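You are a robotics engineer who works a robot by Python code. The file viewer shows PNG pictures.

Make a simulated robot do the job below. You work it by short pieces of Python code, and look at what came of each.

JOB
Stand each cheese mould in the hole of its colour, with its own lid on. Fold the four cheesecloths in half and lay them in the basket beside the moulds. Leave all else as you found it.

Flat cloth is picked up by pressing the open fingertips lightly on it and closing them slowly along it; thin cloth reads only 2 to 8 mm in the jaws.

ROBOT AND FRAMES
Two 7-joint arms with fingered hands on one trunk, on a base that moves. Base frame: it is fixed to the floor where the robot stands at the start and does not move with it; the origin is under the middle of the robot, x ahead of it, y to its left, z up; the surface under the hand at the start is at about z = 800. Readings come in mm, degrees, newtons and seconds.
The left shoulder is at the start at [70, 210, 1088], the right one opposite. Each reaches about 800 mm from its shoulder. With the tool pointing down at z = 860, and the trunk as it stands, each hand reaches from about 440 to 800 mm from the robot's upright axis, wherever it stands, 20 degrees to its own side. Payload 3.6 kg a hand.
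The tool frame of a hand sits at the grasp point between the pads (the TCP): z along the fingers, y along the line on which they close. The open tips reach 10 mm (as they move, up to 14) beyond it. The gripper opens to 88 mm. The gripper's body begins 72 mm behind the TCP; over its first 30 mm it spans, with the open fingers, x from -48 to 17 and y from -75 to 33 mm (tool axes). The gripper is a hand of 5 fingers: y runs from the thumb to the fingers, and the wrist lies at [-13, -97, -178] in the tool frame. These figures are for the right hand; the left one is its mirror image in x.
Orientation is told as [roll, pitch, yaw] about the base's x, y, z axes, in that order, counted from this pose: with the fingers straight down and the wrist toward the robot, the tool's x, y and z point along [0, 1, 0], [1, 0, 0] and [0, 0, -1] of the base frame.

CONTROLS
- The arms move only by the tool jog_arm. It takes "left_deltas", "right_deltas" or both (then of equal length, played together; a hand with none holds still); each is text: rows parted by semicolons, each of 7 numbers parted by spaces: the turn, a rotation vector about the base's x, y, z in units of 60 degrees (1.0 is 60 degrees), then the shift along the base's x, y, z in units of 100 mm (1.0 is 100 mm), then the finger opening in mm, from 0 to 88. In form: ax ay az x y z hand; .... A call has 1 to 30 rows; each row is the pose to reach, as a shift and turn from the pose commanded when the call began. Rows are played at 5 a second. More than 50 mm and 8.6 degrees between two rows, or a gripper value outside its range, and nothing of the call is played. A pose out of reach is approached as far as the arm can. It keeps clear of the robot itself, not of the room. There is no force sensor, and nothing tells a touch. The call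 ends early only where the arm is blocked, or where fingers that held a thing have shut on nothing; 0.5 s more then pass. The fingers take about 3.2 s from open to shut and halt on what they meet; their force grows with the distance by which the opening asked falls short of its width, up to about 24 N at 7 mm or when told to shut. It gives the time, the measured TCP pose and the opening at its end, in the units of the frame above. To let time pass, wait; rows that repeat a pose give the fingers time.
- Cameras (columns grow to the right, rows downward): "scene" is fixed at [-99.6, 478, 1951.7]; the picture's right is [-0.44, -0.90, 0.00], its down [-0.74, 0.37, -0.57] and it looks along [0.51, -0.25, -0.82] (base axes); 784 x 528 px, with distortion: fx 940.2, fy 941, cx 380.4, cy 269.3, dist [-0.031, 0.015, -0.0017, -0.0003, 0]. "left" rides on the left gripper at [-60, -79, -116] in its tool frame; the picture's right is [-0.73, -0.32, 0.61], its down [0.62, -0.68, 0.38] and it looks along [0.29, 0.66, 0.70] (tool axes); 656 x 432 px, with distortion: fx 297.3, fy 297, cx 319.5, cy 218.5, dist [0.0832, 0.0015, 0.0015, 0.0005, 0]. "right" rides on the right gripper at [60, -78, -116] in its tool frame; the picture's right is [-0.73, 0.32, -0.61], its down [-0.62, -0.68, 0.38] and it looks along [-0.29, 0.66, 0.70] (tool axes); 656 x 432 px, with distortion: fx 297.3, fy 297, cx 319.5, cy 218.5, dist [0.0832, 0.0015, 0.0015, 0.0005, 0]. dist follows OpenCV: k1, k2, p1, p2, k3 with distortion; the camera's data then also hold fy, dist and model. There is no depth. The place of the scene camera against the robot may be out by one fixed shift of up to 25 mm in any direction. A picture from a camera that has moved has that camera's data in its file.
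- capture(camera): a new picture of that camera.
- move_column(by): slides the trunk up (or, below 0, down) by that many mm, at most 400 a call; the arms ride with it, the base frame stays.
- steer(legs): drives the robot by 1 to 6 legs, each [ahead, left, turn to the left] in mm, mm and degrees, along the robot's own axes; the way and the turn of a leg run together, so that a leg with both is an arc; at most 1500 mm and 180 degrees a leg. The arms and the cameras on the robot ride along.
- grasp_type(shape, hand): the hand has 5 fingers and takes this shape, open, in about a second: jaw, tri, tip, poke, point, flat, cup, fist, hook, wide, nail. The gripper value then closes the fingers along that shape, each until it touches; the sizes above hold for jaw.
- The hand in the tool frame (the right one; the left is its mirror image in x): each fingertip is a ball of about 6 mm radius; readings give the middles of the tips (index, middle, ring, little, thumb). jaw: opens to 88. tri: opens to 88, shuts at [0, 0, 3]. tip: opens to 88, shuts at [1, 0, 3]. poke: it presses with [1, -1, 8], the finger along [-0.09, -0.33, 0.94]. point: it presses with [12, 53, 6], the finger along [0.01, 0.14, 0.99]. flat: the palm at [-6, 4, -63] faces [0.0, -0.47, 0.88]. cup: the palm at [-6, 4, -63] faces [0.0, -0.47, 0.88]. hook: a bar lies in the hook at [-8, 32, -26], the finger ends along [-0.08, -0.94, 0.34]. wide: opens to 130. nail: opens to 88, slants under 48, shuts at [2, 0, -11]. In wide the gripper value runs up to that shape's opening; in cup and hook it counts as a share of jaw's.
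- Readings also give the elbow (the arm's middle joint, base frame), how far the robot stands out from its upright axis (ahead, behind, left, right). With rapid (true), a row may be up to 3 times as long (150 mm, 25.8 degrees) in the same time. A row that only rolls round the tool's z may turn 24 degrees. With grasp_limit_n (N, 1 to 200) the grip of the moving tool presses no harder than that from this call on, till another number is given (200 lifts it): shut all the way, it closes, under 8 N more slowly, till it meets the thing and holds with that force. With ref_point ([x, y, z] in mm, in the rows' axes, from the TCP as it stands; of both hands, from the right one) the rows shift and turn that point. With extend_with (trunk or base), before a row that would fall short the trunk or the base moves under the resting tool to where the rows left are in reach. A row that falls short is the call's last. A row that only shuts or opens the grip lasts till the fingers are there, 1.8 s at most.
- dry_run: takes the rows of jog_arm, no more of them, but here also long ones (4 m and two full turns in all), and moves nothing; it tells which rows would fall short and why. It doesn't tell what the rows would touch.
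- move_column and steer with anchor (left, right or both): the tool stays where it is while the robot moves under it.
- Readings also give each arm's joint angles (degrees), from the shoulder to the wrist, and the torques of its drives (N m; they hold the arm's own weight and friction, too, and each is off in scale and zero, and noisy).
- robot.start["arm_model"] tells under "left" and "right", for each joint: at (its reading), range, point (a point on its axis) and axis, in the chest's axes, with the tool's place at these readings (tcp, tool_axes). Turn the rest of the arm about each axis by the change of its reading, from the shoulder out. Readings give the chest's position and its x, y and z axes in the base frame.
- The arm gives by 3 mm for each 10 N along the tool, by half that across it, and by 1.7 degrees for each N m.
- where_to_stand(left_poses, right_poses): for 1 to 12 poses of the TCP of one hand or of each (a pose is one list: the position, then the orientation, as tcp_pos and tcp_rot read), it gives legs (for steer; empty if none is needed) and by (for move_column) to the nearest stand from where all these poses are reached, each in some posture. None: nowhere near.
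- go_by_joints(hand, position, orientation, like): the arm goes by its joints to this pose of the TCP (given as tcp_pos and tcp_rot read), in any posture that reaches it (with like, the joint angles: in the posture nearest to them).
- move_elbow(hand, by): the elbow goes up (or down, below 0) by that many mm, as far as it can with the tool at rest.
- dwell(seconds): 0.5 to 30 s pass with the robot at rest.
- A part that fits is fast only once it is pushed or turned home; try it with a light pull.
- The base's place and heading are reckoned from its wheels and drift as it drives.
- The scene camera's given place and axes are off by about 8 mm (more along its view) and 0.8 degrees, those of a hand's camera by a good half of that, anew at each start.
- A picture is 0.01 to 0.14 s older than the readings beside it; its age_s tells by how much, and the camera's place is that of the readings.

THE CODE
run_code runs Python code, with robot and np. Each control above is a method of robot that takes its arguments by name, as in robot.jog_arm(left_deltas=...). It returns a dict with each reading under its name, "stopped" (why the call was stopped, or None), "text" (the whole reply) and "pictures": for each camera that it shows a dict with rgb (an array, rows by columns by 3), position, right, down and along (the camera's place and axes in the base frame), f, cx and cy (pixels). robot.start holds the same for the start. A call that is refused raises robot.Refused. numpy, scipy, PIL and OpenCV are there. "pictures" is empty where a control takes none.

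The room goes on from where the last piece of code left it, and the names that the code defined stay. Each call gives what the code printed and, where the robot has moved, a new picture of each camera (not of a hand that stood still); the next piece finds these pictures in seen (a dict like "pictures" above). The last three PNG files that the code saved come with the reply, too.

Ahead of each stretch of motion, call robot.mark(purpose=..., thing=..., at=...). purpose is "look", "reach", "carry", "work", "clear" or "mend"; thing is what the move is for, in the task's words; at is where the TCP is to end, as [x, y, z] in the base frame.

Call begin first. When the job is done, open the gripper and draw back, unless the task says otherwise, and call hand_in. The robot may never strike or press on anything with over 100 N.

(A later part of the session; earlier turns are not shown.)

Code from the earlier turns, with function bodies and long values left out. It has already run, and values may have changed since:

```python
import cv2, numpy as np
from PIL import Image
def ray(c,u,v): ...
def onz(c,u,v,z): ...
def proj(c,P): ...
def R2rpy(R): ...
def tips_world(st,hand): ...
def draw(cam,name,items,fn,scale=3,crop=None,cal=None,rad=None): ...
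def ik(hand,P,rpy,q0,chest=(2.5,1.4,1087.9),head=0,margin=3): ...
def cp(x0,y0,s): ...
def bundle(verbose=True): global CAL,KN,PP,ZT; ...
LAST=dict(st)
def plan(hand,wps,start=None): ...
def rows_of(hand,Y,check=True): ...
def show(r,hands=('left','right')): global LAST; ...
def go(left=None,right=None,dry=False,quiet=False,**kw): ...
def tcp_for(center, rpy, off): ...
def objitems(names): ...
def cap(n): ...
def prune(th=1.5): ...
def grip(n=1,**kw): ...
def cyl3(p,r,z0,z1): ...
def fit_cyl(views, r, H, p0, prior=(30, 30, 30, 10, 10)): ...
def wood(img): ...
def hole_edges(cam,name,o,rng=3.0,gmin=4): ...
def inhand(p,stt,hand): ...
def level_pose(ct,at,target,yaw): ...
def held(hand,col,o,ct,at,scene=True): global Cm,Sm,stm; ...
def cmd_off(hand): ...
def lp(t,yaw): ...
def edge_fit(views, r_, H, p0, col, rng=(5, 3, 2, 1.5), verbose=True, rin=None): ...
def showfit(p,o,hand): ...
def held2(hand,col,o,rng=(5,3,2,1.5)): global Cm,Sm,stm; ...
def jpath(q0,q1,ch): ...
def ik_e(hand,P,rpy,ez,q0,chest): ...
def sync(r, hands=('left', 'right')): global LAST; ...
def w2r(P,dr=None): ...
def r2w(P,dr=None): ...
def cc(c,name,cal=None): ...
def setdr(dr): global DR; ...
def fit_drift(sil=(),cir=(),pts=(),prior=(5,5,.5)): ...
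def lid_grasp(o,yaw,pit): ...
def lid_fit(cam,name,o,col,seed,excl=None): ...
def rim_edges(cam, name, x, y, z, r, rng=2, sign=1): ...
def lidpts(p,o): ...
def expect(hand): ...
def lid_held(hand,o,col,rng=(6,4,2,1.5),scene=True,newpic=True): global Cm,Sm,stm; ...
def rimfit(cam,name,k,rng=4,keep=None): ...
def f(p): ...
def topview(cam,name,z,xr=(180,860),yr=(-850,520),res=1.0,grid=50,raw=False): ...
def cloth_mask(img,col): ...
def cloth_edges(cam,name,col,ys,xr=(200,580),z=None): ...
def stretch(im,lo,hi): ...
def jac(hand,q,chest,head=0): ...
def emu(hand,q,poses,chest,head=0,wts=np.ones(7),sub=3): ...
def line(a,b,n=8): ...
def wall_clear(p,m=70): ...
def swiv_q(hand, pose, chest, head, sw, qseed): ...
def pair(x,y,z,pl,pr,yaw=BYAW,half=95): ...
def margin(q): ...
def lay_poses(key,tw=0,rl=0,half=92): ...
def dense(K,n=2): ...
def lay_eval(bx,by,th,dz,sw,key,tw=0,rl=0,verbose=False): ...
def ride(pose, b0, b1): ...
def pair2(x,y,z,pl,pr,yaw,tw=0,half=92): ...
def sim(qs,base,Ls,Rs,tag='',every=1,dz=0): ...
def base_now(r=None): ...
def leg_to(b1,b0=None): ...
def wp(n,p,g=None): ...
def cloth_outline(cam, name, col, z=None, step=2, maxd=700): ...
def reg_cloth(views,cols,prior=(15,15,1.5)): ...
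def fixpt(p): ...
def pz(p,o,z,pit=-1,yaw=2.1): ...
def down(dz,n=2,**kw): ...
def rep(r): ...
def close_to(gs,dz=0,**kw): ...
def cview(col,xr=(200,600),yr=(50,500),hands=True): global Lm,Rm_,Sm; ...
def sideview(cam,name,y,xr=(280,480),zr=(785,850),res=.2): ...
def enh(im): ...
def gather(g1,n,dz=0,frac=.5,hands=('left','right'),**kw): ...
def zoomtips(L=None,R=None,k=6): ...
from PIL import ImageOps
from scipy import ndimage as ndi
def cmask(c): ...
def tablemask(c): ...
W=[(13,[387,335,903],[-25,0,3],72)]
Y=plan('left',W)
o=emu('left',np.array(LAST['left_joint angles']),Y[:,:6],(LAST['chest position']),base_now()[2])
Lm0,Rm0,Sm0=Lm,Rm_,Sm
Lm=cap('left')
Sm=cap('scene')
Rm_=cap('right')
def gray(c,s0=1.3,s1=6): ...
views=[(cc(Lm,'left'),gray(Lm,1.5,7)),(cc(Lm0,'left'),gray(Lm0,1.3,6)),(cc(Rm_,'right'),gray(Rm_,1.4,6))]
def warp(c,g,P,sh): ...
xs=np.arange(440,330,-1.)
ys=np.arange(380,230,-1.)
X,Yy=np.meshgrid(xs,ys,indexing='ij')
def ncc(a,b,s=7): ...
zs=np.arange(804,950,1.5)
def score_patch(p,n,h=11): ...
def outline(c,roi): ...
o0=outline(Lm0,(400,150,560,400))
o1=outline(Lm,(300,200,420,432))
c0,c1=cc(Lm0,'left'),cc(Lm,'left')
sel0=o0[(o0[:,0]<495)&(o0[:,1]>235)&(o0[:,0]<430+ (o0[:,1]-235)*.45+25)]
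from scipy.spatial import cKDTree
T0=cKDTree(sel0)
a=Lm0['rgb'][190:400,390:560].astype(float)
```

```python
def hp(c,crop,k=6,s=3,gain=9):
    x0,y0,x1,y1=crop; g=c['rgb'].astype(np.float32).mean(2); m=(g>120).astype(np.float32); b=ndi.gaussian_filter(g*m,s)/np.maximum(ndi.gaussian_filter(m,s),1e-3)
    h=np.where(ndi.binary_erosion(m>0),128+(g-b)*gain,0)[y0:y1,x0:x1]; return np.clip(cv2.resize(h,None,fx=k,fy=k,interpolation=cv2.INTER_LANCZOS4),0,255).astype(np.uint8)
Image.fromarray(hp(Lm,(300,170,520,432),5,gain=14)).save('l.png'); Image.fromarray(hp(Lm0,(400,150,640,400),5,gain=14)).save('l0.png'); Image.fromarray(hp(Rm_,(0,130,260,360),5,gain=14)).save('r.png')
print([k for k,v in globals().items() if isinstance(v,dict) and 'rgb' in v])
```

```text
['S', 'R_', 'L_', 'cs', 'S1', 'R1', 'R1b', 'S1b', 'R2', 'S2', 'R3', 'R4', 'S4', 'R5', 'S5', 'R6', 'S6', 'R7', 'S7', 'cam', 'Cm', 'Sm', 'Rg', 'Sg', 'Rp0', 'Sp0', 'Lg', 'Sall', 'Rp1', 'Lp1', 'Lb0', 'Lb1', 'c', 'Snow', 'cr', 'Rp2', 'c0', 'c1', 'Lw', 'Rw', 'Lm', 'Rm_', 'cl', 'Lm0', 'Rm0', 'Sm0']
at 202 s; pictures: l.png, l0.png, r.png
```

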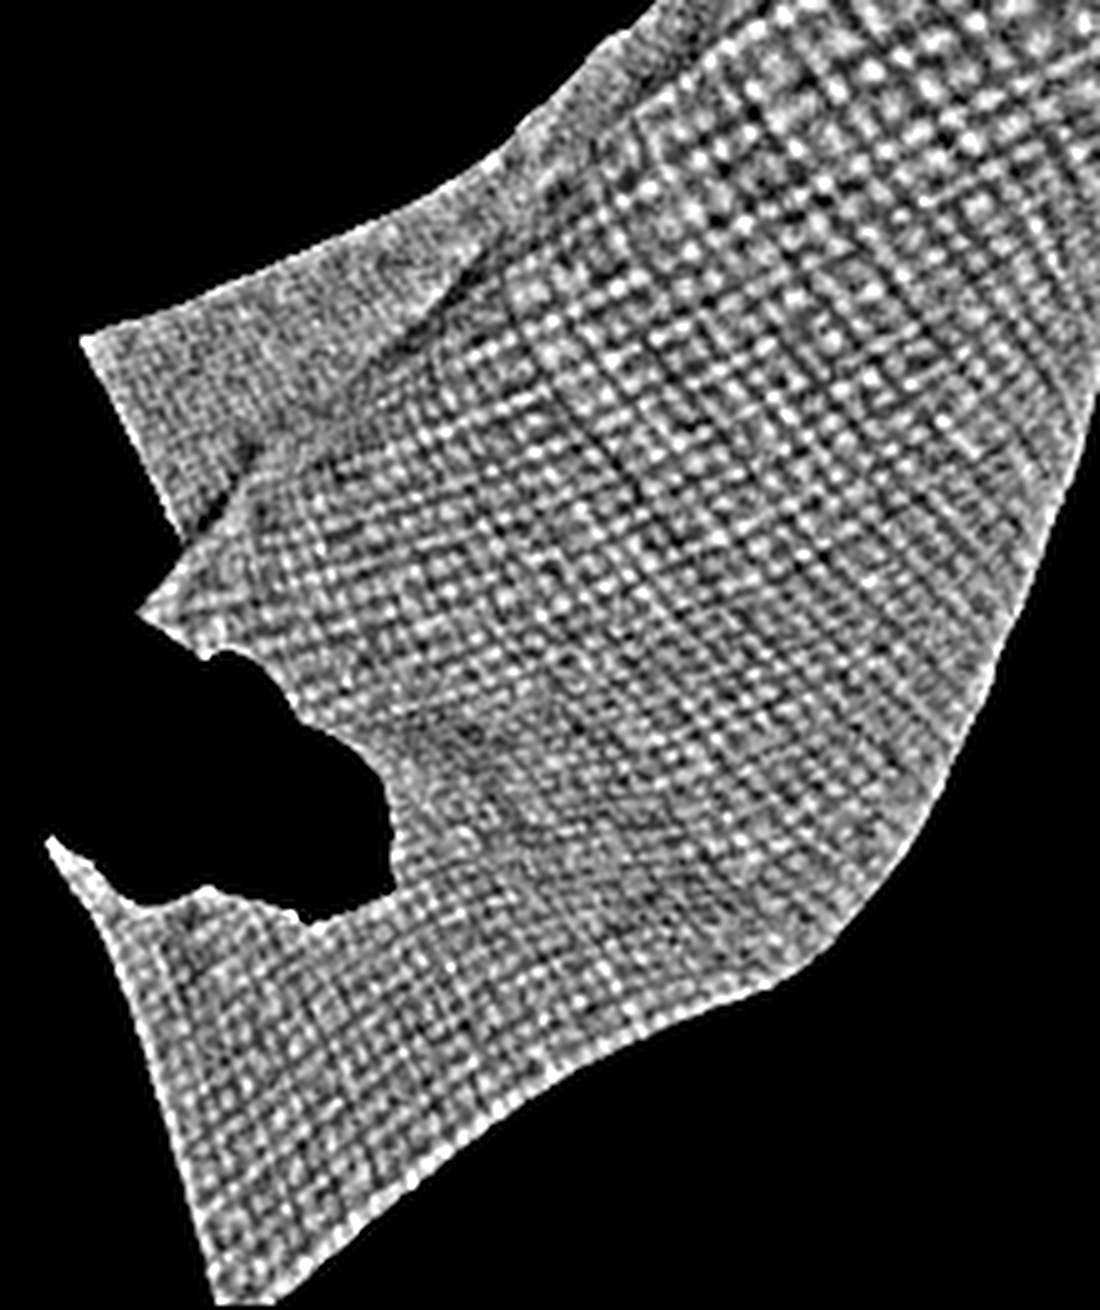

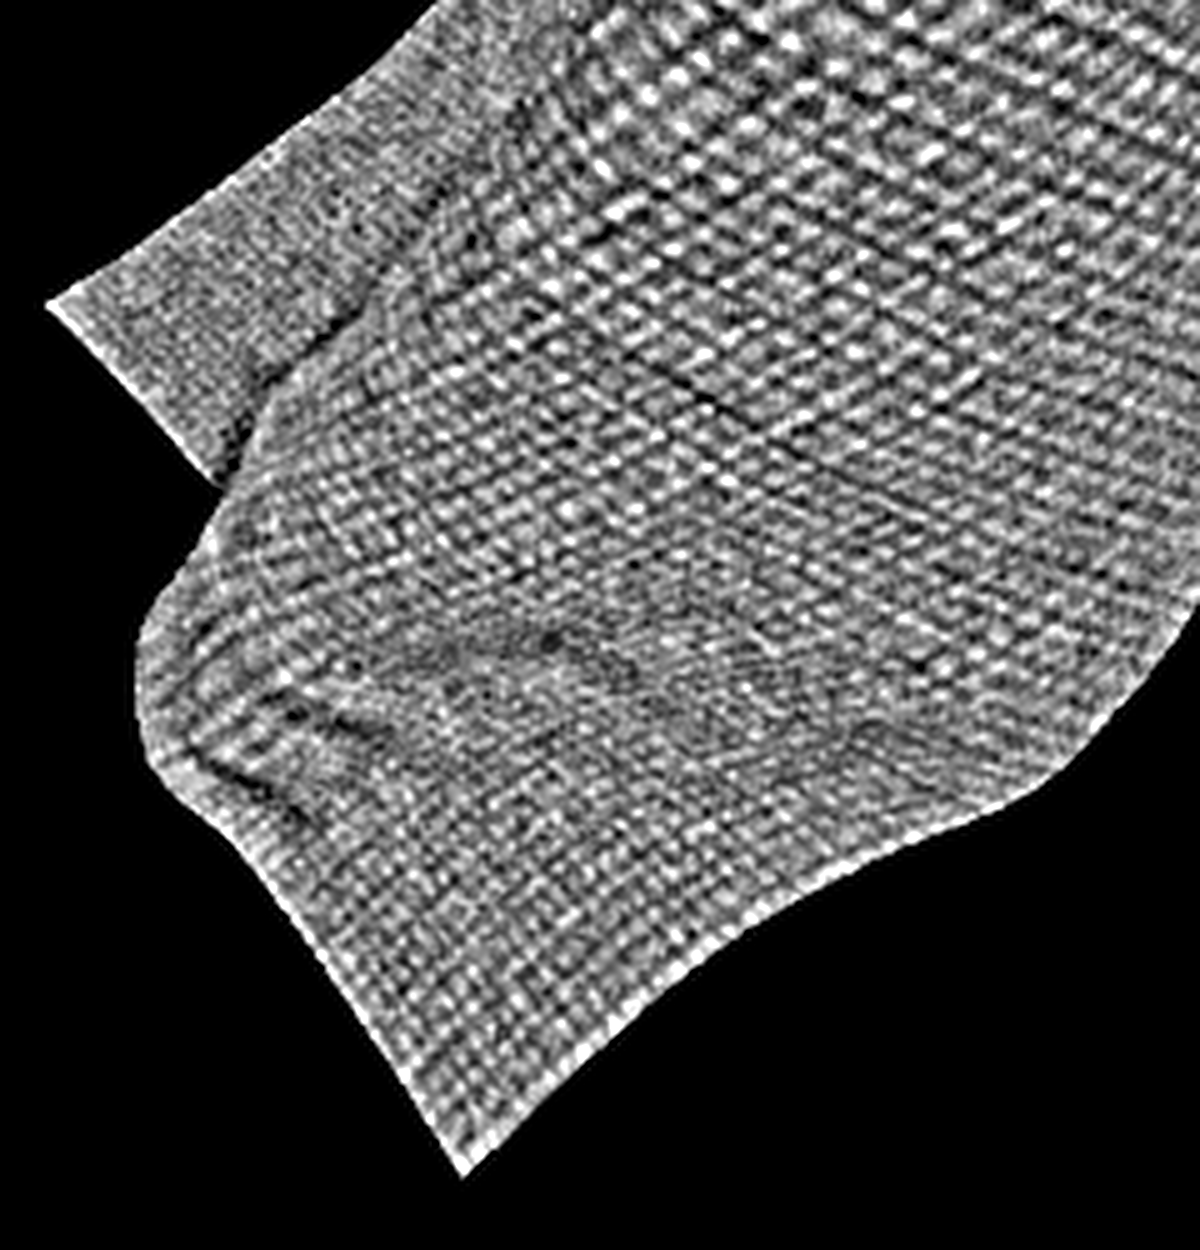

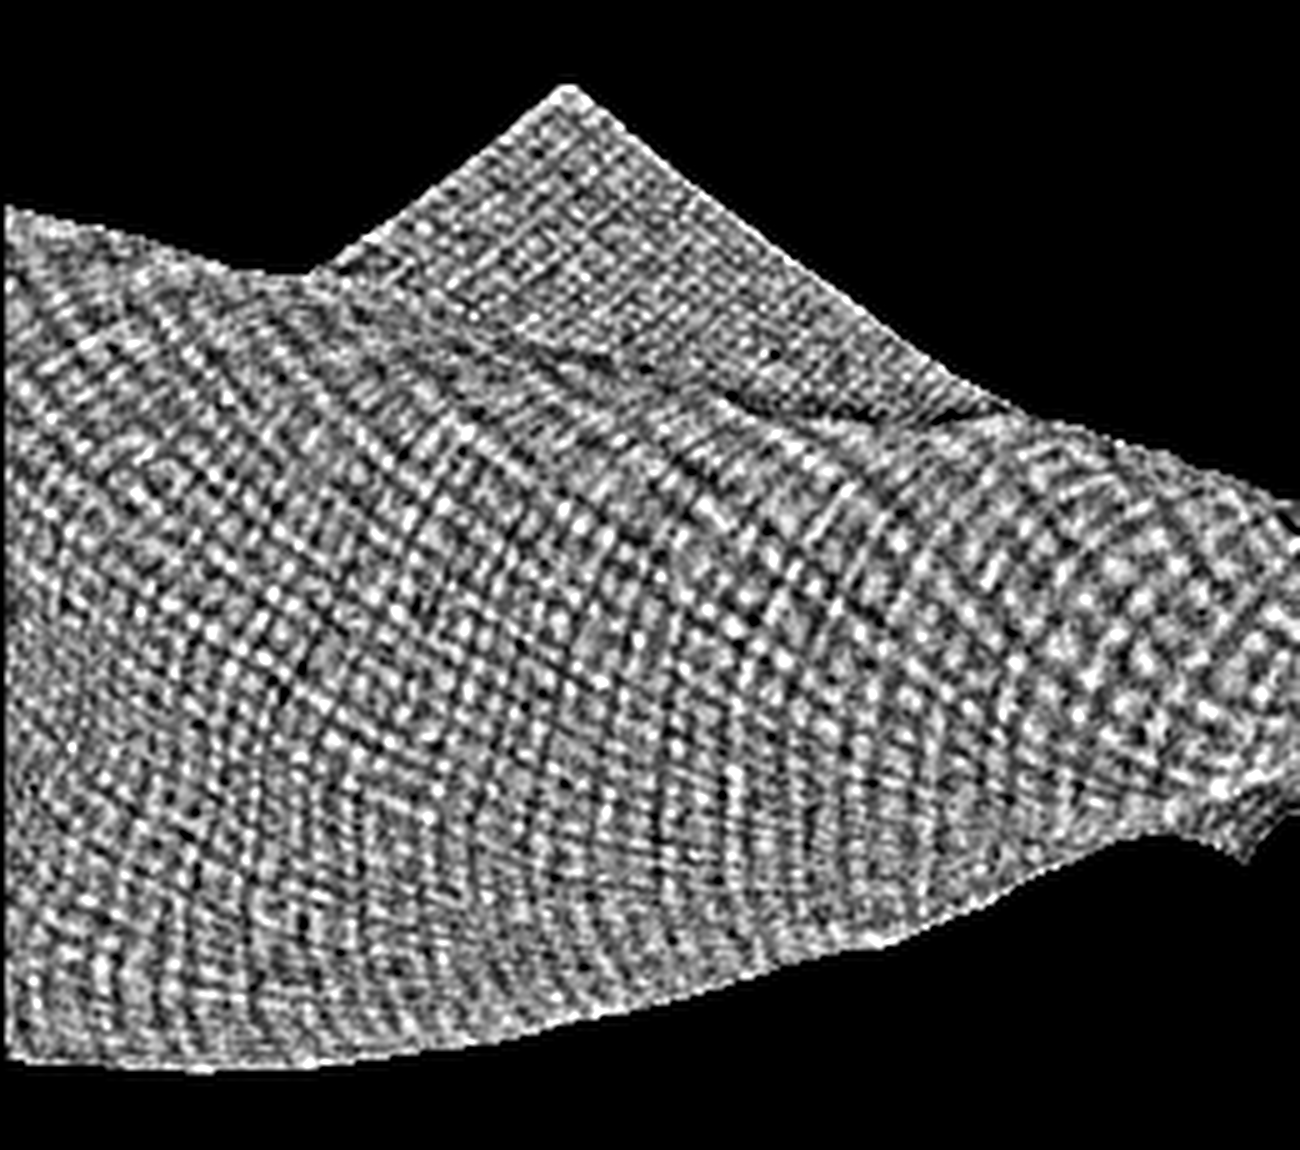

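```python
import time
from scipy.optimize import minimize
def gray2(c):
    g=c['rgb'].astype(np.float32).mean(2); m=(g>120).astype(np.float32); b=ndi.gaussian_filter(g*m,5)/np.maximum(ndi.gaussian_filter(m,5),1e-3)
    h=ndi.gaussian_filter((g-b)*m,.6); h[~ndi.binary_erosion(m>0)]=np.nan; return h
VW=[(cc(Lm0,'left'),gray2(Lm0)),(cc(Lm,'left'),gray2(Lm)),(cc(Rm_,'right'),gray2(Rm_))]
aa=np.arange(-7,7.1,.9); A_,B_=[x.ravel() for x in np.meshgrid(aa,aa)]
def sc(p,n):
    n=n/np.linalg.norm(n); u=np.cross(n,[0,1,0]); u/=np.linalg.norm(u); v=np.cross(n,u); P=p+A_[:,None]*u+B_[:,None]*v; w=[]
    for c,g in VW:
        q=proj(c,P); w.append(ndi.map_coordinates(g,[q[:,1],q[:,0]],order=1,cval=np.nan))
    s=[]
    for i,j in((0,1),(0,2),(1,2)):
        ok=~np.isnan(w[i]+w[j])
        if ok.sum()>.55*len(ok): a=w[i][ok]-w[i][ok].mean(); b=w[j][ok]-w[j][ok].mean(); s.append(a@b/np.sqrt((a@a)*(b@b)+1e-9))
    return np.mean(s) if s else -1
def refine(u,v,p0,n0):
    o,d=ray(VW[0][0],u,v); t0=((p0-o)@n0)/(d@n0); e1=np.cross(n0,[0,1,0]); e1/=np.linalg.norm(e1); e2=np.cross(n0,e1)
    f=lambda x:-sc(o+d*(t0+x[0]),n0+x[1]*e1+x[2]*e2)+.002*x[0]**2+.1*(x[1]**2+x[2]**2)
    r=minimize(f,[0,0,0],method='Nelder-Mead',options=dict(initial_simplex=[[0,0,0],[1.5,0,0],[0,.2,0],[0,0,.2]],xatol=.05,fatol=.003,maxfev=50))
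    n=n0+r.x[1]*e1+r.x[2]*e2; n/=np.linalg.norm(n); p=o+d*(t0+r.x[0]); return p,n,sc(p,n)
import heapq
t0=time.time(); st=9; res={}; hq=[]
for p,n in (([376,290,878],[-1.5,.9,1]),([376,275,893],[-1.5,.9,1]),([385,294,884],[-.3,.9,1]),([335,352,804.5],[0,0,1])):
    p=np.array(p,float); n=np.array(n,float)/np.linalg.norm(n); u,v=(proj(VW[0][0],p)[0]/st).round().astype(int); a=refine(u*st,v*st,p,n); print(a); heapq.heappush(hq,(-a[2],u,v,len(hq),a))
cnt=10
while hq and time.time()-t0<100:
    s,u,v,_,a=heapq.heappop(hq)
    if (u,v) in res or -s<.3: continue
    res[(u,v)]=a
    for du,dv in((1,0),(-1,0),(0,1),(0,-1)):
        k=(u+du,v+dv)
        if k in res or not(400<k[0]*st<656 and 60<k[1]*st<400) or np.isnan(VW[0][1][k[1]*st,k[0]*st]): continue
        b=refine(k[0]*st,k[1]*st,a[0],a[1]); cnt+=1; heapq.heappush(hq,(-b[2],k[0],k[1],cnt,b))
print(len(res),time.time()-t0)
im=cv2.resize(Lm0['rgb'][60:400,400:656],None,fx=4,fy=4,interpolation=cv2.INTER_CUBIC)
for (u,v),a in res.items(): cv2.putText(im,'%d'%(a[0][2]-800),(int((u*st-400)*4-10),int((v*st-60)*4+4)),0,.4,(200,0,0) if a[2]>.5 else (0,0,200),1)
Image.fromarray(im).save('l0.png')
```

```text
(array([376.73, 289.68, 880.04]), array([-0.71,  0.5 ,  0.5 ]), np.float32(0.6727318))
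(array([375.88, 274.55, 894.77]), array([-0.75,  0.52,  0.41]), np.float32(0.6502727))
(array([384.44, 293.2 , 884.68]), array([-0.47,  0.7 ,  0.54]), np.float32(0.6196355))
(array([333.52, 349.87, 805.68]), array([-0.15, -0.  ,  0.99]), np.float32(0.8171653))
572 11.83321738243103
at 202 s; pictures: l0.png
```

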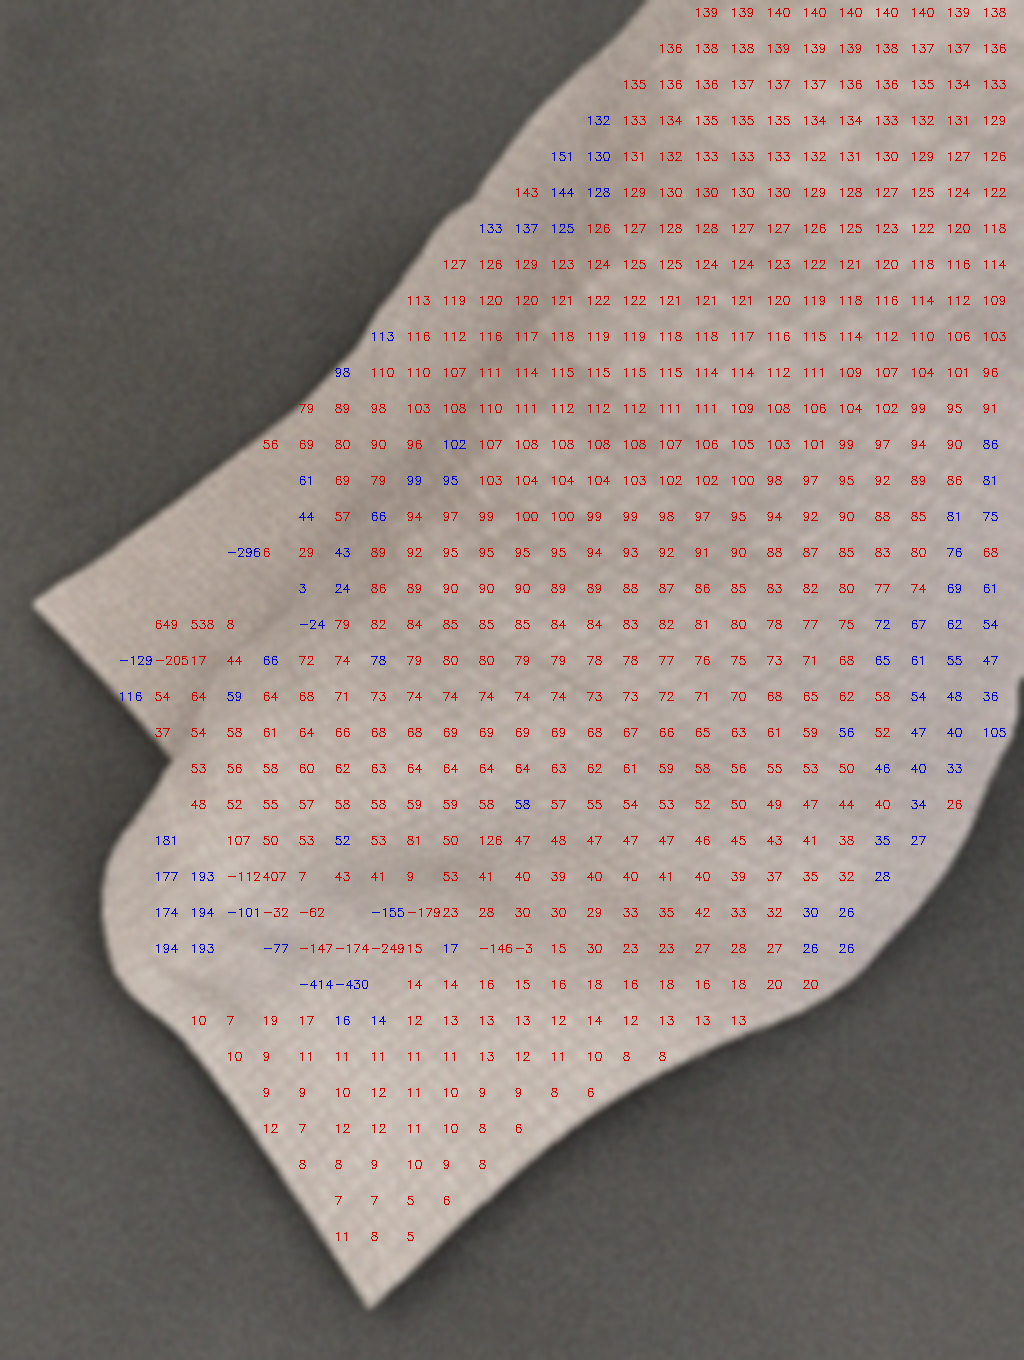

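```python
from scipy.optimize import least_squares
from scipy.sparse import lil_matrix, csr_matrix, vstack, coo_matrix, identity
from scipy.sparse.linalg import spsolve
good=[]
for (u,v),a in res.items():
    nb=[res[(u+du,v+dv)][0][2] for du in(-1,0,1) for dv in(-1,0,1) if (u+du,v+dv) in res]
    U,V=(u*st-400)*4,(v*st-60)*4
    if a[2]>.5 and 803<a[0][2]<960 and abs(a[0][2]-np.median(nb))<5 and np.ptp(nb)<30 and U>200+max(0,(700-V))*.62: good.append(a[0])
good=np.array(good); print(len(good))
N=21; Ls=262.; h=Ls/(N-1); idx=lambda i,j:i*N+j   # i: near->far, j: left->right
def build():
    E=[];l=[];w=[]
    for i in range(N):
        for j in range(N):
            for di,dj,ww in((1,0,2),(0,1,2),(1,1,.5),(1,-1,.5)):
                if 0<=i+di<N and 0<=j+dj<N: E.append((idx(i,j),idx(i+di,j+dj))); l.append(h*np.hypot(di,dj)); w.append(ww)
    B=[(idx(i-1,j),idx(i,j),idx(i+1,j)) for i in range(1,N-1) for j in range(N)]+[(idx(i,j-1),idx(i,j),idx(i,j+1)) for i in range(N) for j in range(1,N-1)]
    return np.array(E),np.array(l),np.array(w),np.array(B)
E_,l_,w_,B3=build()
def bary(s,t):
    i=min(int(s/h),N-2); j=min(int(t/h),N-2); a=s/h-i; b=t/h-j
    return [idx(i,j),idx(i+1,j),idx(i,j+1),idx(i+1,j+1)],[(1-a)*(1-b),a*(1-b),(1-a)*b,a*b]
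sub=np.arange(0,Ls+.01,h/4); SS,TT=[x.ravel() for x in np.meshgrid(sub,sub,indexing='ij')]
Wm=lil_matrix((len(SS),N*N))
for k,(s,t) in enumerate(zip(SS,TT)):
    ii,ww=bary(s,t); Wm[k,ii]=ww
Wm=Wm.tocsr()
from scipy.sparse import kron
def fit(V,anch,pts,rays,iters=60,wb=.12,grav=.004):
    nB=len(B3); Bm=coo_matrix((np.tile([1,-2,1.],nB),(np.repeat(np.arange(nB),3),B3.ravel())),shape=(nB,N*N)); Bm=kron(Bm,identity(3)).tocsr()*wb
    for it in range(iters):
        J=[];r=[]
        d=V[E_[:,0]]-V[E_[:,1]]; n=np.linalg.norm(d,axis=1); u=d/n[:,None]*w_[:,None]; m=len(E_)
        J.append(coo_matrix((np.c_[u,-u].ravel(),(np.repeat(np.arange(m),6),np.c_[E_[:,:1]*3+np.arange(3),E_[:,1:]*3+np.arange(3)].ravel())),shape=(m,N*N*3))); r.append((n-l_)*w_)
        J.append(Bm); r.append(Bm@V.ravel())
        def addrow(Wrow,vec,val):
            J.append(kron(Wrow,csr_matrix(np.atleast_2d(vec)))); r.append(np.atleast_1d(val))
        for (s,t),P,w in anch:
            k=np.argmin((SS-s)**2+(TT-t)**2); addrow(Wm[k],np.eye(3)*w,((Wm[k]@V)[0]-P)*w)
        Q=Wm@V; G=Q.reshape(len(sub),len(sub),3); Nn=np.cross(np.gradient(G,axis=0),np.gradient(G,axis=1)).reshape(-1,3); Nn/=np.linalg.norm(Nn,axis=1)[:,None]
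        cand=np.where(SS<165)[0]; dd,k=cKDTree(Q[cand]).query(pts); k=cand[k]; e=((Q[k]-pts)*Nn[k]).sum(1); ww=.5/np.sqrt(1+(e/3)**2)
        Wk=Wm[k].tocoo(); J.append(coo_matrix(((Wk.data[:,None]*(Nn[k]*ww[:,None])[Wk.row]).ravel(),(np.repeat(Wk.row,3),(Wk.col[:,None]*3+np.arange(3)).ravel())),shape=(len(k),N*N*3))); r.append(e*ww)
        for o,dv,msk in rays:
            Pm=np.eye(3)-np.outer(dv,dv); c=np.where(msk)[0]; ee=(Q[c]-o)@Pm; kk=np.argmin((ee**2).sum(1)); e3=ee[kk]; tg=Q[c[min(kk+1,len(c)-1)]]-Q[c[max(kk-1,0)]]; nn=np.cross(dv,tg); nn/=np.linalg.norm(nn); addrow(Wm[c[kk]],nn*.6,e3@nn*.6)
        low=np.where(V[:,2]<804.2)[0]; J.append(coo_matrix((np.ones(len(low)),(np.arange(len(low)),low*3+2)),shape=(len(low),N*N*3))); r.append(V[low,2]-804.2)
        J=vstack(J).tocsr(); r=np.concatenate(r); g=J.T@r; g[2::3]+=grav
        V=V-spsolve((J.T@J+identity(N*N*3)*.02).tocsc(),g).reshape(-1,3)
    print('rms edge',np.sqrt(np.mean((n-l_)[w_>1]**2)),'rms pts',np.sqrt(np.mean(e**2)),np.median(np.abs(e)))
    return V
# initial guess: ruled between near edge, ridge and far edge
from scipy.interpolate import interp1d
tt=np.arange(N)*h
near=interp1d([0,60,100,170,262],[[323,367,804],[328,305,806],[340,262,820],[400,225,830],[395,153,842]],axis=0)(tt)
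mid=interp1d([0,50,110,180,223,262],[[412,350,830],[405,315,860],[395,280,900],[400,232,945],[401,191,957],[400,152,957]],axis=0)(tt)
far=interp1d([0,60,110,170,262],[[477,342,804],[476,280,804],[455,240,815],[420,200,835],[389,135,842]],axis=0)(tt)
V=np.concatenate([[near+(mid-near)*i/10 for i in range(10)],[mid+(far-mid)*i/10 for i in range(11)]]).reshape(-1,3)
anch=[((0,0),np.array([323.5,367.3,804.5]),2),((262,0),np.array([477,342,804.5]),2),((0,262),np.array([394.9,152.7,841.7]),1),((262,262),np.array([388.5,135.2,842]),1),((127,223),np.array([402,191.5,955]),.5),((240,0),np.array([455,340.3,804.5]),1),((215,0),np.array([430,338.5,804.5]),.5),((262,40),np.array([478,302,804.5]),.3)]
c0=VW[0][0]; rays=[]
for (u,v) in [(350,1070),(300,995),(270,955),(230,922),(212,890),(210,850)]: rays.append(ray(c0,356+(u+.5)/3-.5,(v+.5)/3-.5)+((TT==0)&(SS<140),))
for (u,v) in [(480,1090),(580,1015),(680,965),(760,925),(830,845),(875,760)]: rays.append(ray(c0,356+(u+.5)/3-.5,(v+.5)/3-.5)+((SS==0)&(TT<170),))
t0=time.time(); V=fit(V,anch,good,rays,80); print(time.time()-t0)
import matplotlib; 
```

```text
412
rms edge 0.055785485949170426 rms pts 1.020392936415053 0.25604936762414776
2.2524797916412354
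Traceback (most recent call last):
  File "code91", line 62, in <module>
    import matplotlib;
    ^^^^^^^^^^^^^^^^^
ModuleNotFoundError: No module named 'matplotlib'
at 202 s; pictures: none, as the robot has not moved
```

```python
V=fit(V,anch,good,rays,150)
G=V.reshape(N,N,3); Q=Wm@V
items=[(Q[(np.abs(SS/h-np.round(SS/h))<.01)&(np.abs(TT/h-np.round(TT/h))<.01)&(SS<160)],(0,0,255)),(Q[np.abs(SS-131)<.1],(255,0,0)),(Q[(SS==0)|(TT==0)|(SS>261.9)|(TT>261.9)],(0,160,0))]
draw(Lm0,'left',items,'l0.png',3,(380,0,656,432)); draw(Sm,'scene',items,'s.png',4,(220,300,480,528))
for j in (0,2,3,4,5,6,7,8):
    print('t=%d'%(j*h),' '.join('%d:(%d,%d,%d)'%(i*h,*G[i,j]) for i in range(5,17)))
im=np.full((700,1200,3),255,np.uint8)
for j,col in zip((0,3,5,7),((255,0,0),(0,150,0),(0,0,255),(200,0,200))):
    P=G[:,j]; q=np.c_[(P[:,0]-310)*6,(915-P[:,2])*6].astype(np.int32); cv2.polylines(im,[q],False,col,2); cv2.circle(im,tuple(int(x) for x in q[10]),7,col,-1)
for x in range(320,500,20): cv2.putText(im,str(x),((x-310)*6,690),0,.5,(0,0,0),1)
for z in range(810,915,10): cv2.putText(im,str(z),(0,(915-z)*6),0,.5,(0,0,0),1)
Image.fromarray(im).save('h.png')
```

```text
rms edge 0.05547540986622453 rms pts 1.0194048745954 0.2619054778292935
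t=0 65:(388,369,818) 78:(400,365,822) 91:(411,367,830) 104:(421,370,838) 117:(432,371,845) 131:(444,367,846) 144:(446,358,837) 157:(438,353,828) 170:(427,350,821) 183:(417,346,814) 196:(411,340,804) 209:(424,339,803)
t=26 65:(381,349,832) 78:(390,351,841) 91:(401,352,849) 104:(412,353,856) 117:(424,352,861) 131:(436,347,862) 144:(440,339,853) 157:(435,332,843) 170:(425,328,835) 183:(417,323,826) 196:(415,317,815) 209:(425,313,807)
t=39 65:(378,338,839) 78:(388,340,847) 91:(399,340,854) 104:(409,342,862) 117:(420,342,869) 131:(432,338,870) 144:(437,329,861) 157:(433,322,851) 170:(425,317,841) 183:(418,312,832) 196:(417,305,821) 209:(426,301,812)
t=52 65:(375,327,845) 78:(386,328,852) 91:(397,328,858) 104:(406,330,868) 117:(416,332,876) 131:(428,328,877) 144:(433,319,869) 157:(431,312,858) 170:(425,306,848) 183:(419,300,838) 196:(418,294,827) 209:(427,290,819)
t=65 65:(371,316,852) 78:(382,317,859) 91:(394,316,864) 104:(402,319,874) 117:(412,321,883) 131:(424,318,885) 144:(428,309,877) 157:(426,302,866) 170:(421,296,855) 183:(417,290,845) 196:(419,283,834) 209:(429,279,826)
t=78 65:(368,305,858) 78:(378,307,866) 91:(390,306,872) 104:(398,309,881) 117:(407,311,890) 131:(420,309,893) 144:(423,300,884) 157:(420,293,873) 170:(416,286,862) 183:(415,279,852) 196:(421,273,842) 209:(432,270,835)
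t=91 65:(365,293,863) 78:(374,296,872) 91:(385,297,880) 104:(394,299,888) 117:(404,301,897) 131:(416,299,901) 144:(416,291,891) 157:(413,284,880) 170:(411,276,870) 183:(415,269,860) 196:(424,264,851) 209:(435,261,844)
t=104 65:(363,282,868) 78:(371,284,877) 91:(380,287,887) 104:(390,288,895) 117:(400,290,903) 131:(412,289,909) 144:(408,282,898) 157:(408,275,887) 170:(411,266,878) 183:(418,260,869) 196:(428,256,861) 209:(439,254,854)
at 202 s; pictures: l0.png, s.png, h.png
```

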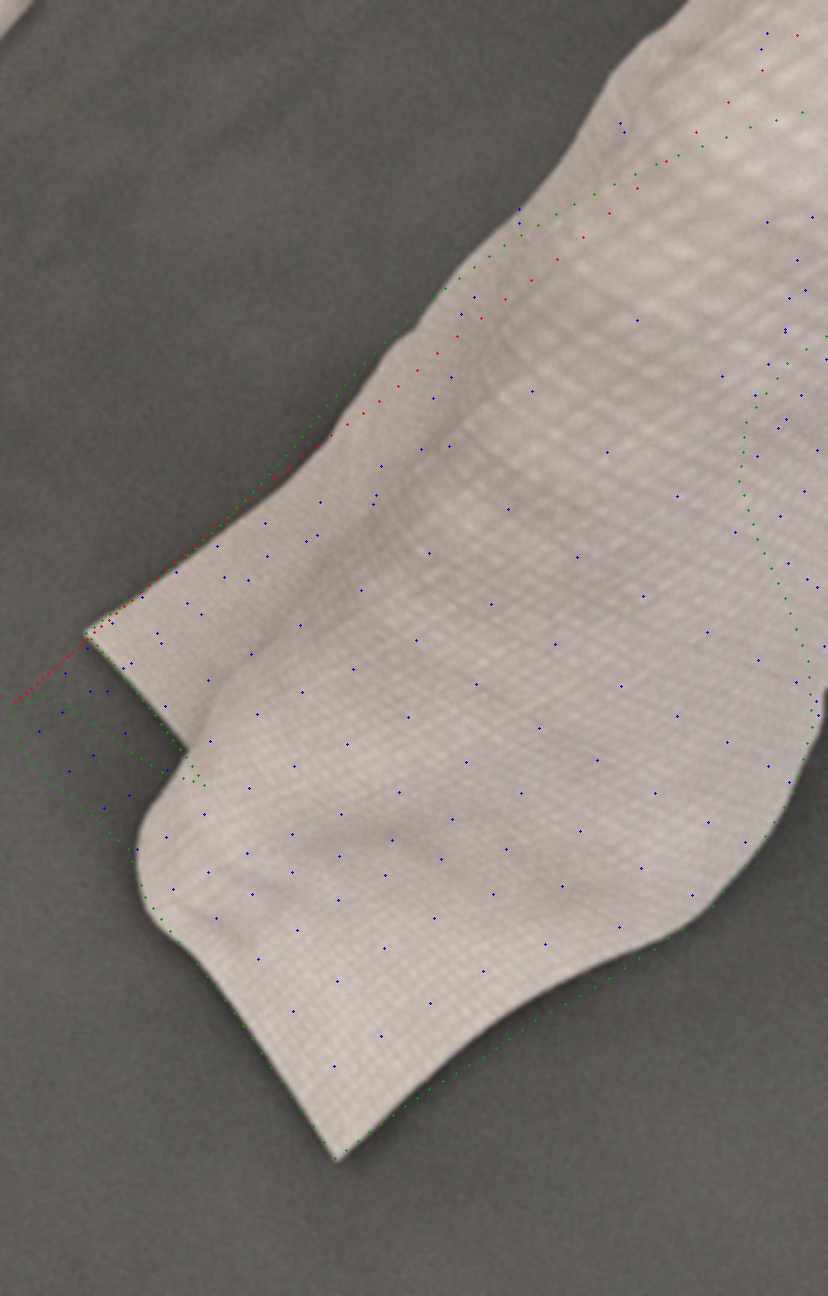

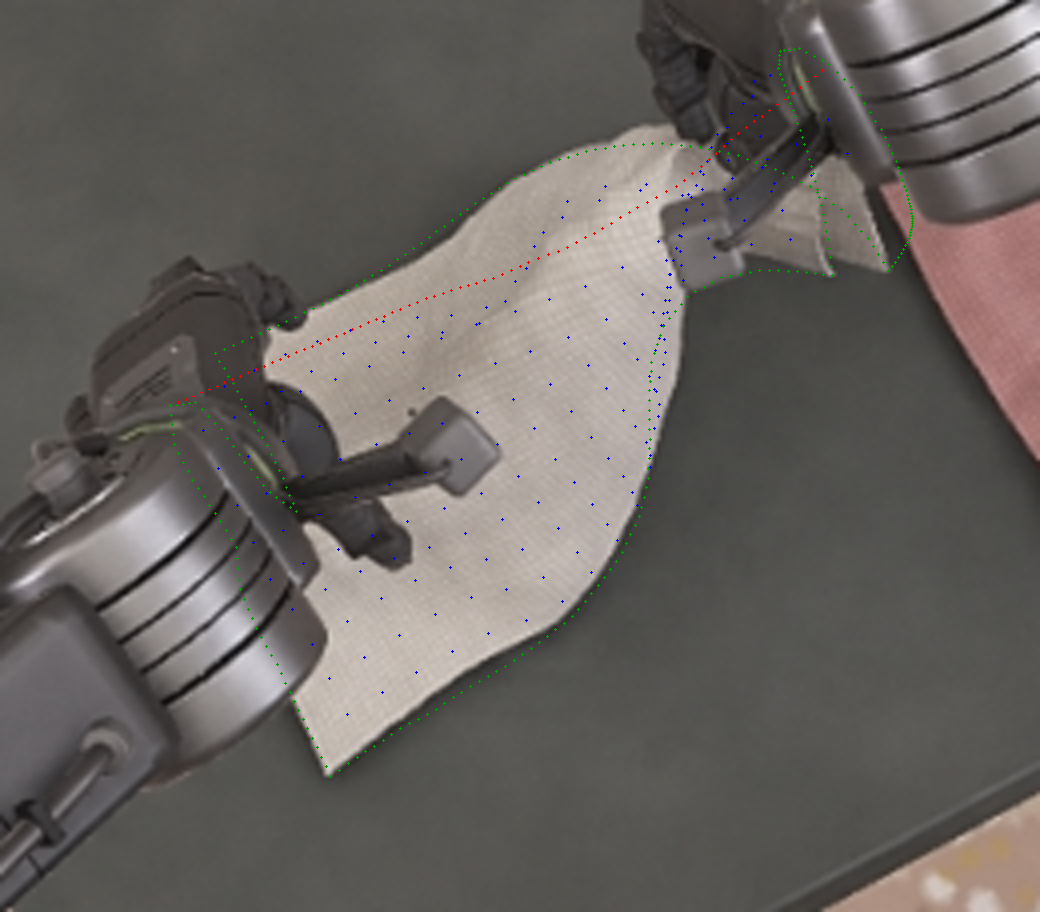

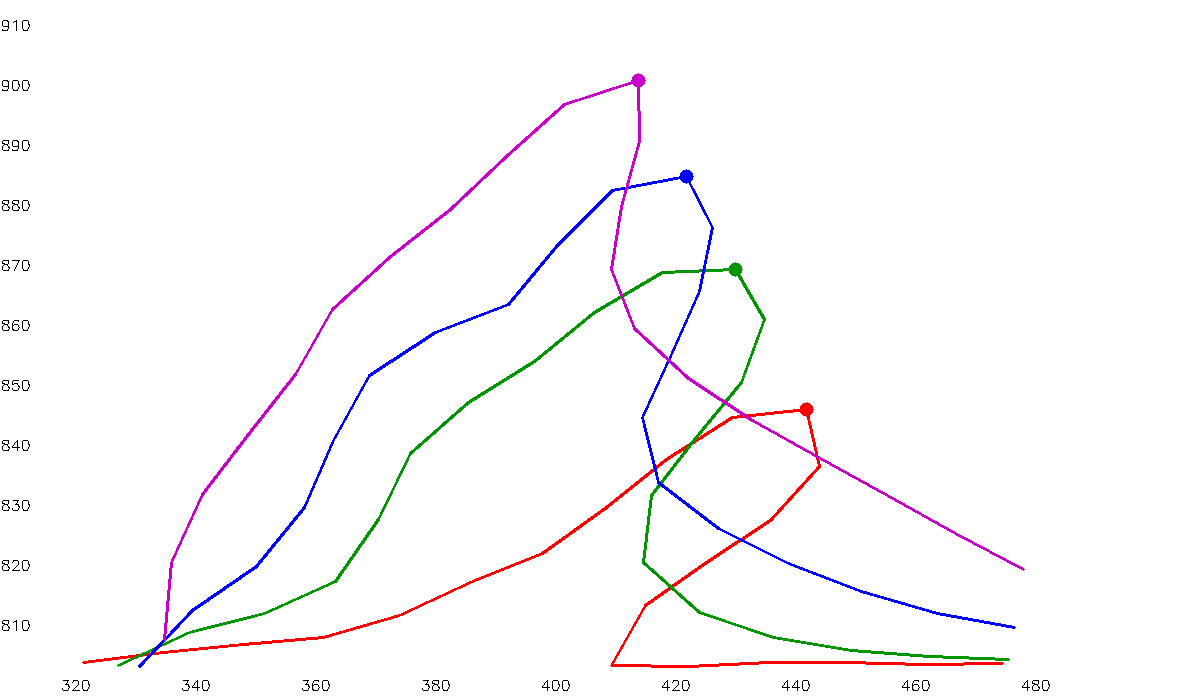

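```python
print([j['range'] for j in robot.start['arm_model']['left']['joints']] if 'joints' in robot.start['arm_model']['left'] else robot.start['arm_model']['left'].keys())
for pit,rol,yaw in ((0,-10,0),(-8,-10,0),(-15,-10,0),(-8,-25,-15)):
    Y=plan('left',[(7,[350,342,860],[rol,pit,yaw],30),(6,[345,342,812],None,0),(8,[277,345,812],None,0)])
    o=emu('left',np.array(LAST['left_joint angles']),Y[:,:6],(LAST['chest position']),base_now()[2]); print(pit,rol,yaw,[(a[0].round(0),round(a[3],1)) for a in (o[12],o[-1])])
    go(left=Y,dry=True)
```

```text
dict_keys(['at', 'range', 'point', 'axis', 'slides', 'tcp', 'tool_axes'])
0 -10 0 [(array([  96.,   65., -122.,  138.,   32.,  -61.,  101.]), np.float64(0.0)), (array([ 115.,   60., -146.,  143.,   30.,  -54.,  111.]), np.float64(34.0))]
left hand would fall short: row 17, 18, 19, 20, 21 (row 17: joint 4 at its end (1 is at the shoulder); short by 6.0 mm and 0.0 degrees; the last pose is in reach with the trunk moved by 100.0 mm; with extend_with the robot looks for a place from which the rows are in reach)
left fingertips at the last pose, as now bent (base frame): [[318.0, 336.0, 810.0], [319.0, 351.0, 807.0], [271.0, 373.0, 855.0], [270.0, 384.0, 858.0], [234.0, 344.0, 809.0]]
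-8 -10 0 [(array([ 113.,   56., -146.,  141.,   14.,  -61.,  122.]), np.float64(0.0)), (array([ 109.,   62., -146.,  142.,   14.,  -55.,  116.]), np.float64(50.0))]
left hand would fall short: row 16, 17, 18, 19, 20, 21 (row 16: joint 4 at its end (1 is at the shoulder); short by 9.0 mm and 0.0 degrees; the last pose is in reach with the trunk moved by 100.0 mm; with extend_with the robot looks for a place from which the rows are in reach)
left fingertips at the last pose, as now bent (base frame): [[318.0, 336.0, 815.0], [319.0, 351.0, 813.0], [265.0, 373.0, 853.0], [263.0, 384.0, 856.0], [235.0, 344.0, 803.0]]
-15 -10 0 [(array([ 108.,   56., -146.,  143.,    2.,  -67.,  126.]), np.float64(2.9)), (array([  98.,   64., -146.,  143.,  -11.,  -61.,  125.]), np.float64(55.0))]
left hand would fall short: row 5, 6, 7, 8, 9, 10, 15, 16, 17, 18, 19, 20, 21 (row 5: joint 4 at its end (1 is at the shoulder); short by 4.0 mm and 1.0 degrees; the last pose is in reach with the trunk moved by 100.0 mm; with extend_with the robot looks for a place from which the rows are in reach)
left fingertips at the last pose, as now bent (base frame): [[317.0, 336.0, 820.0], [319.0, 351.0, 818.0], [260.0, 373.0, 852.0], [258.0, 384.0, 854.0], [236.0, 344.0, 798.0]]
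-8 -25 -15 [(array([  90.,   78., -121.,  133.,   26.,  -26.,   87.]), np.float64(0.0)), (array([ 108.,   86., -146.,  141.,   15.,  -24.,   91.]), np.float64(12.4))]
left hand would fall short: row 21 (row 21: joint 4 at its end (1 is at the shoulder); short by 4.0 mm and 0.0 degrees; the last pose is in reach with the trunk moved by 50.0 mm; with extend_with the robot looks for a place from which the rows are in reach)
left fingertips at the last pose, as now bent (base frame): [[314.0, 326.0, 818.0], [319.0, 338.0, 811.0], [276.0, 385.0, 845.0], [278.0, 396.0, 845.0], [236.0, 354.0, 803.0]]
at 202 s; pictures: scene
```

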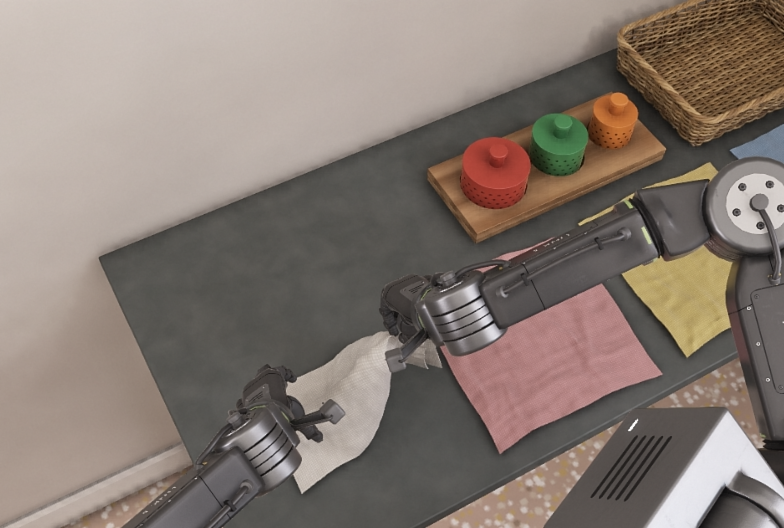

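```python
robot.mark(purpose='mend',thing='white cheesecloth: roll its fold back to the middle',at=[333,339,903])
r=robot.steer(legs=[[-56,0,0]]); sync(r)
LmA,RmA=Lm,Rm_
Lm=cap('left'); Rm_=cap('right'); Sm=cap('scene')
Image.fromarray(Sm['rgb'][300:528,200:480]).resize((1120,912),Image.BICUBIC).save('s.png')
ImageOps.autocontrast(Image.fromarray(Lm['rgb']).resize((1312,864),Image.BICUBIC)).save('l.png')
```

```text
t 204.0 stopped: None base [-140.1, 193.5, -4.2] chest [-138.4, 195.3, 1087.0]
  left [332.6, 339.0, 902.5] [-25.0, 0.2, 3.0] w 73.4 cmd [332.1 339.5 902.2 -25.    0.1   2.9  72. ] q [106.4, 70.9, -114.1, 134.1, 52.4, -50.0, 93.8] tq [7.87, -2.18, 5.23, -0.62, -0.38, 0.31, 0.1] elbow [87.0, 670.0, 1111.1]
  right [347.1, 195.5, 951.0] [0.1, -0.3, 2.4] w 5.1 cmd [347.2 195.6 951.3   0.1  -0.3   2.4   0. ] q [118.5, 14.8, -111.5, 110.2, 72.2, -67.2, 95.1] tq [13.53, 0.16, 4.93, -2.2, -0.74, -0.24, 0.06] elbow [180.0, -92.0, 1223.0]
at 204 s; pictures: scene, right, left, s.png, l.png
```

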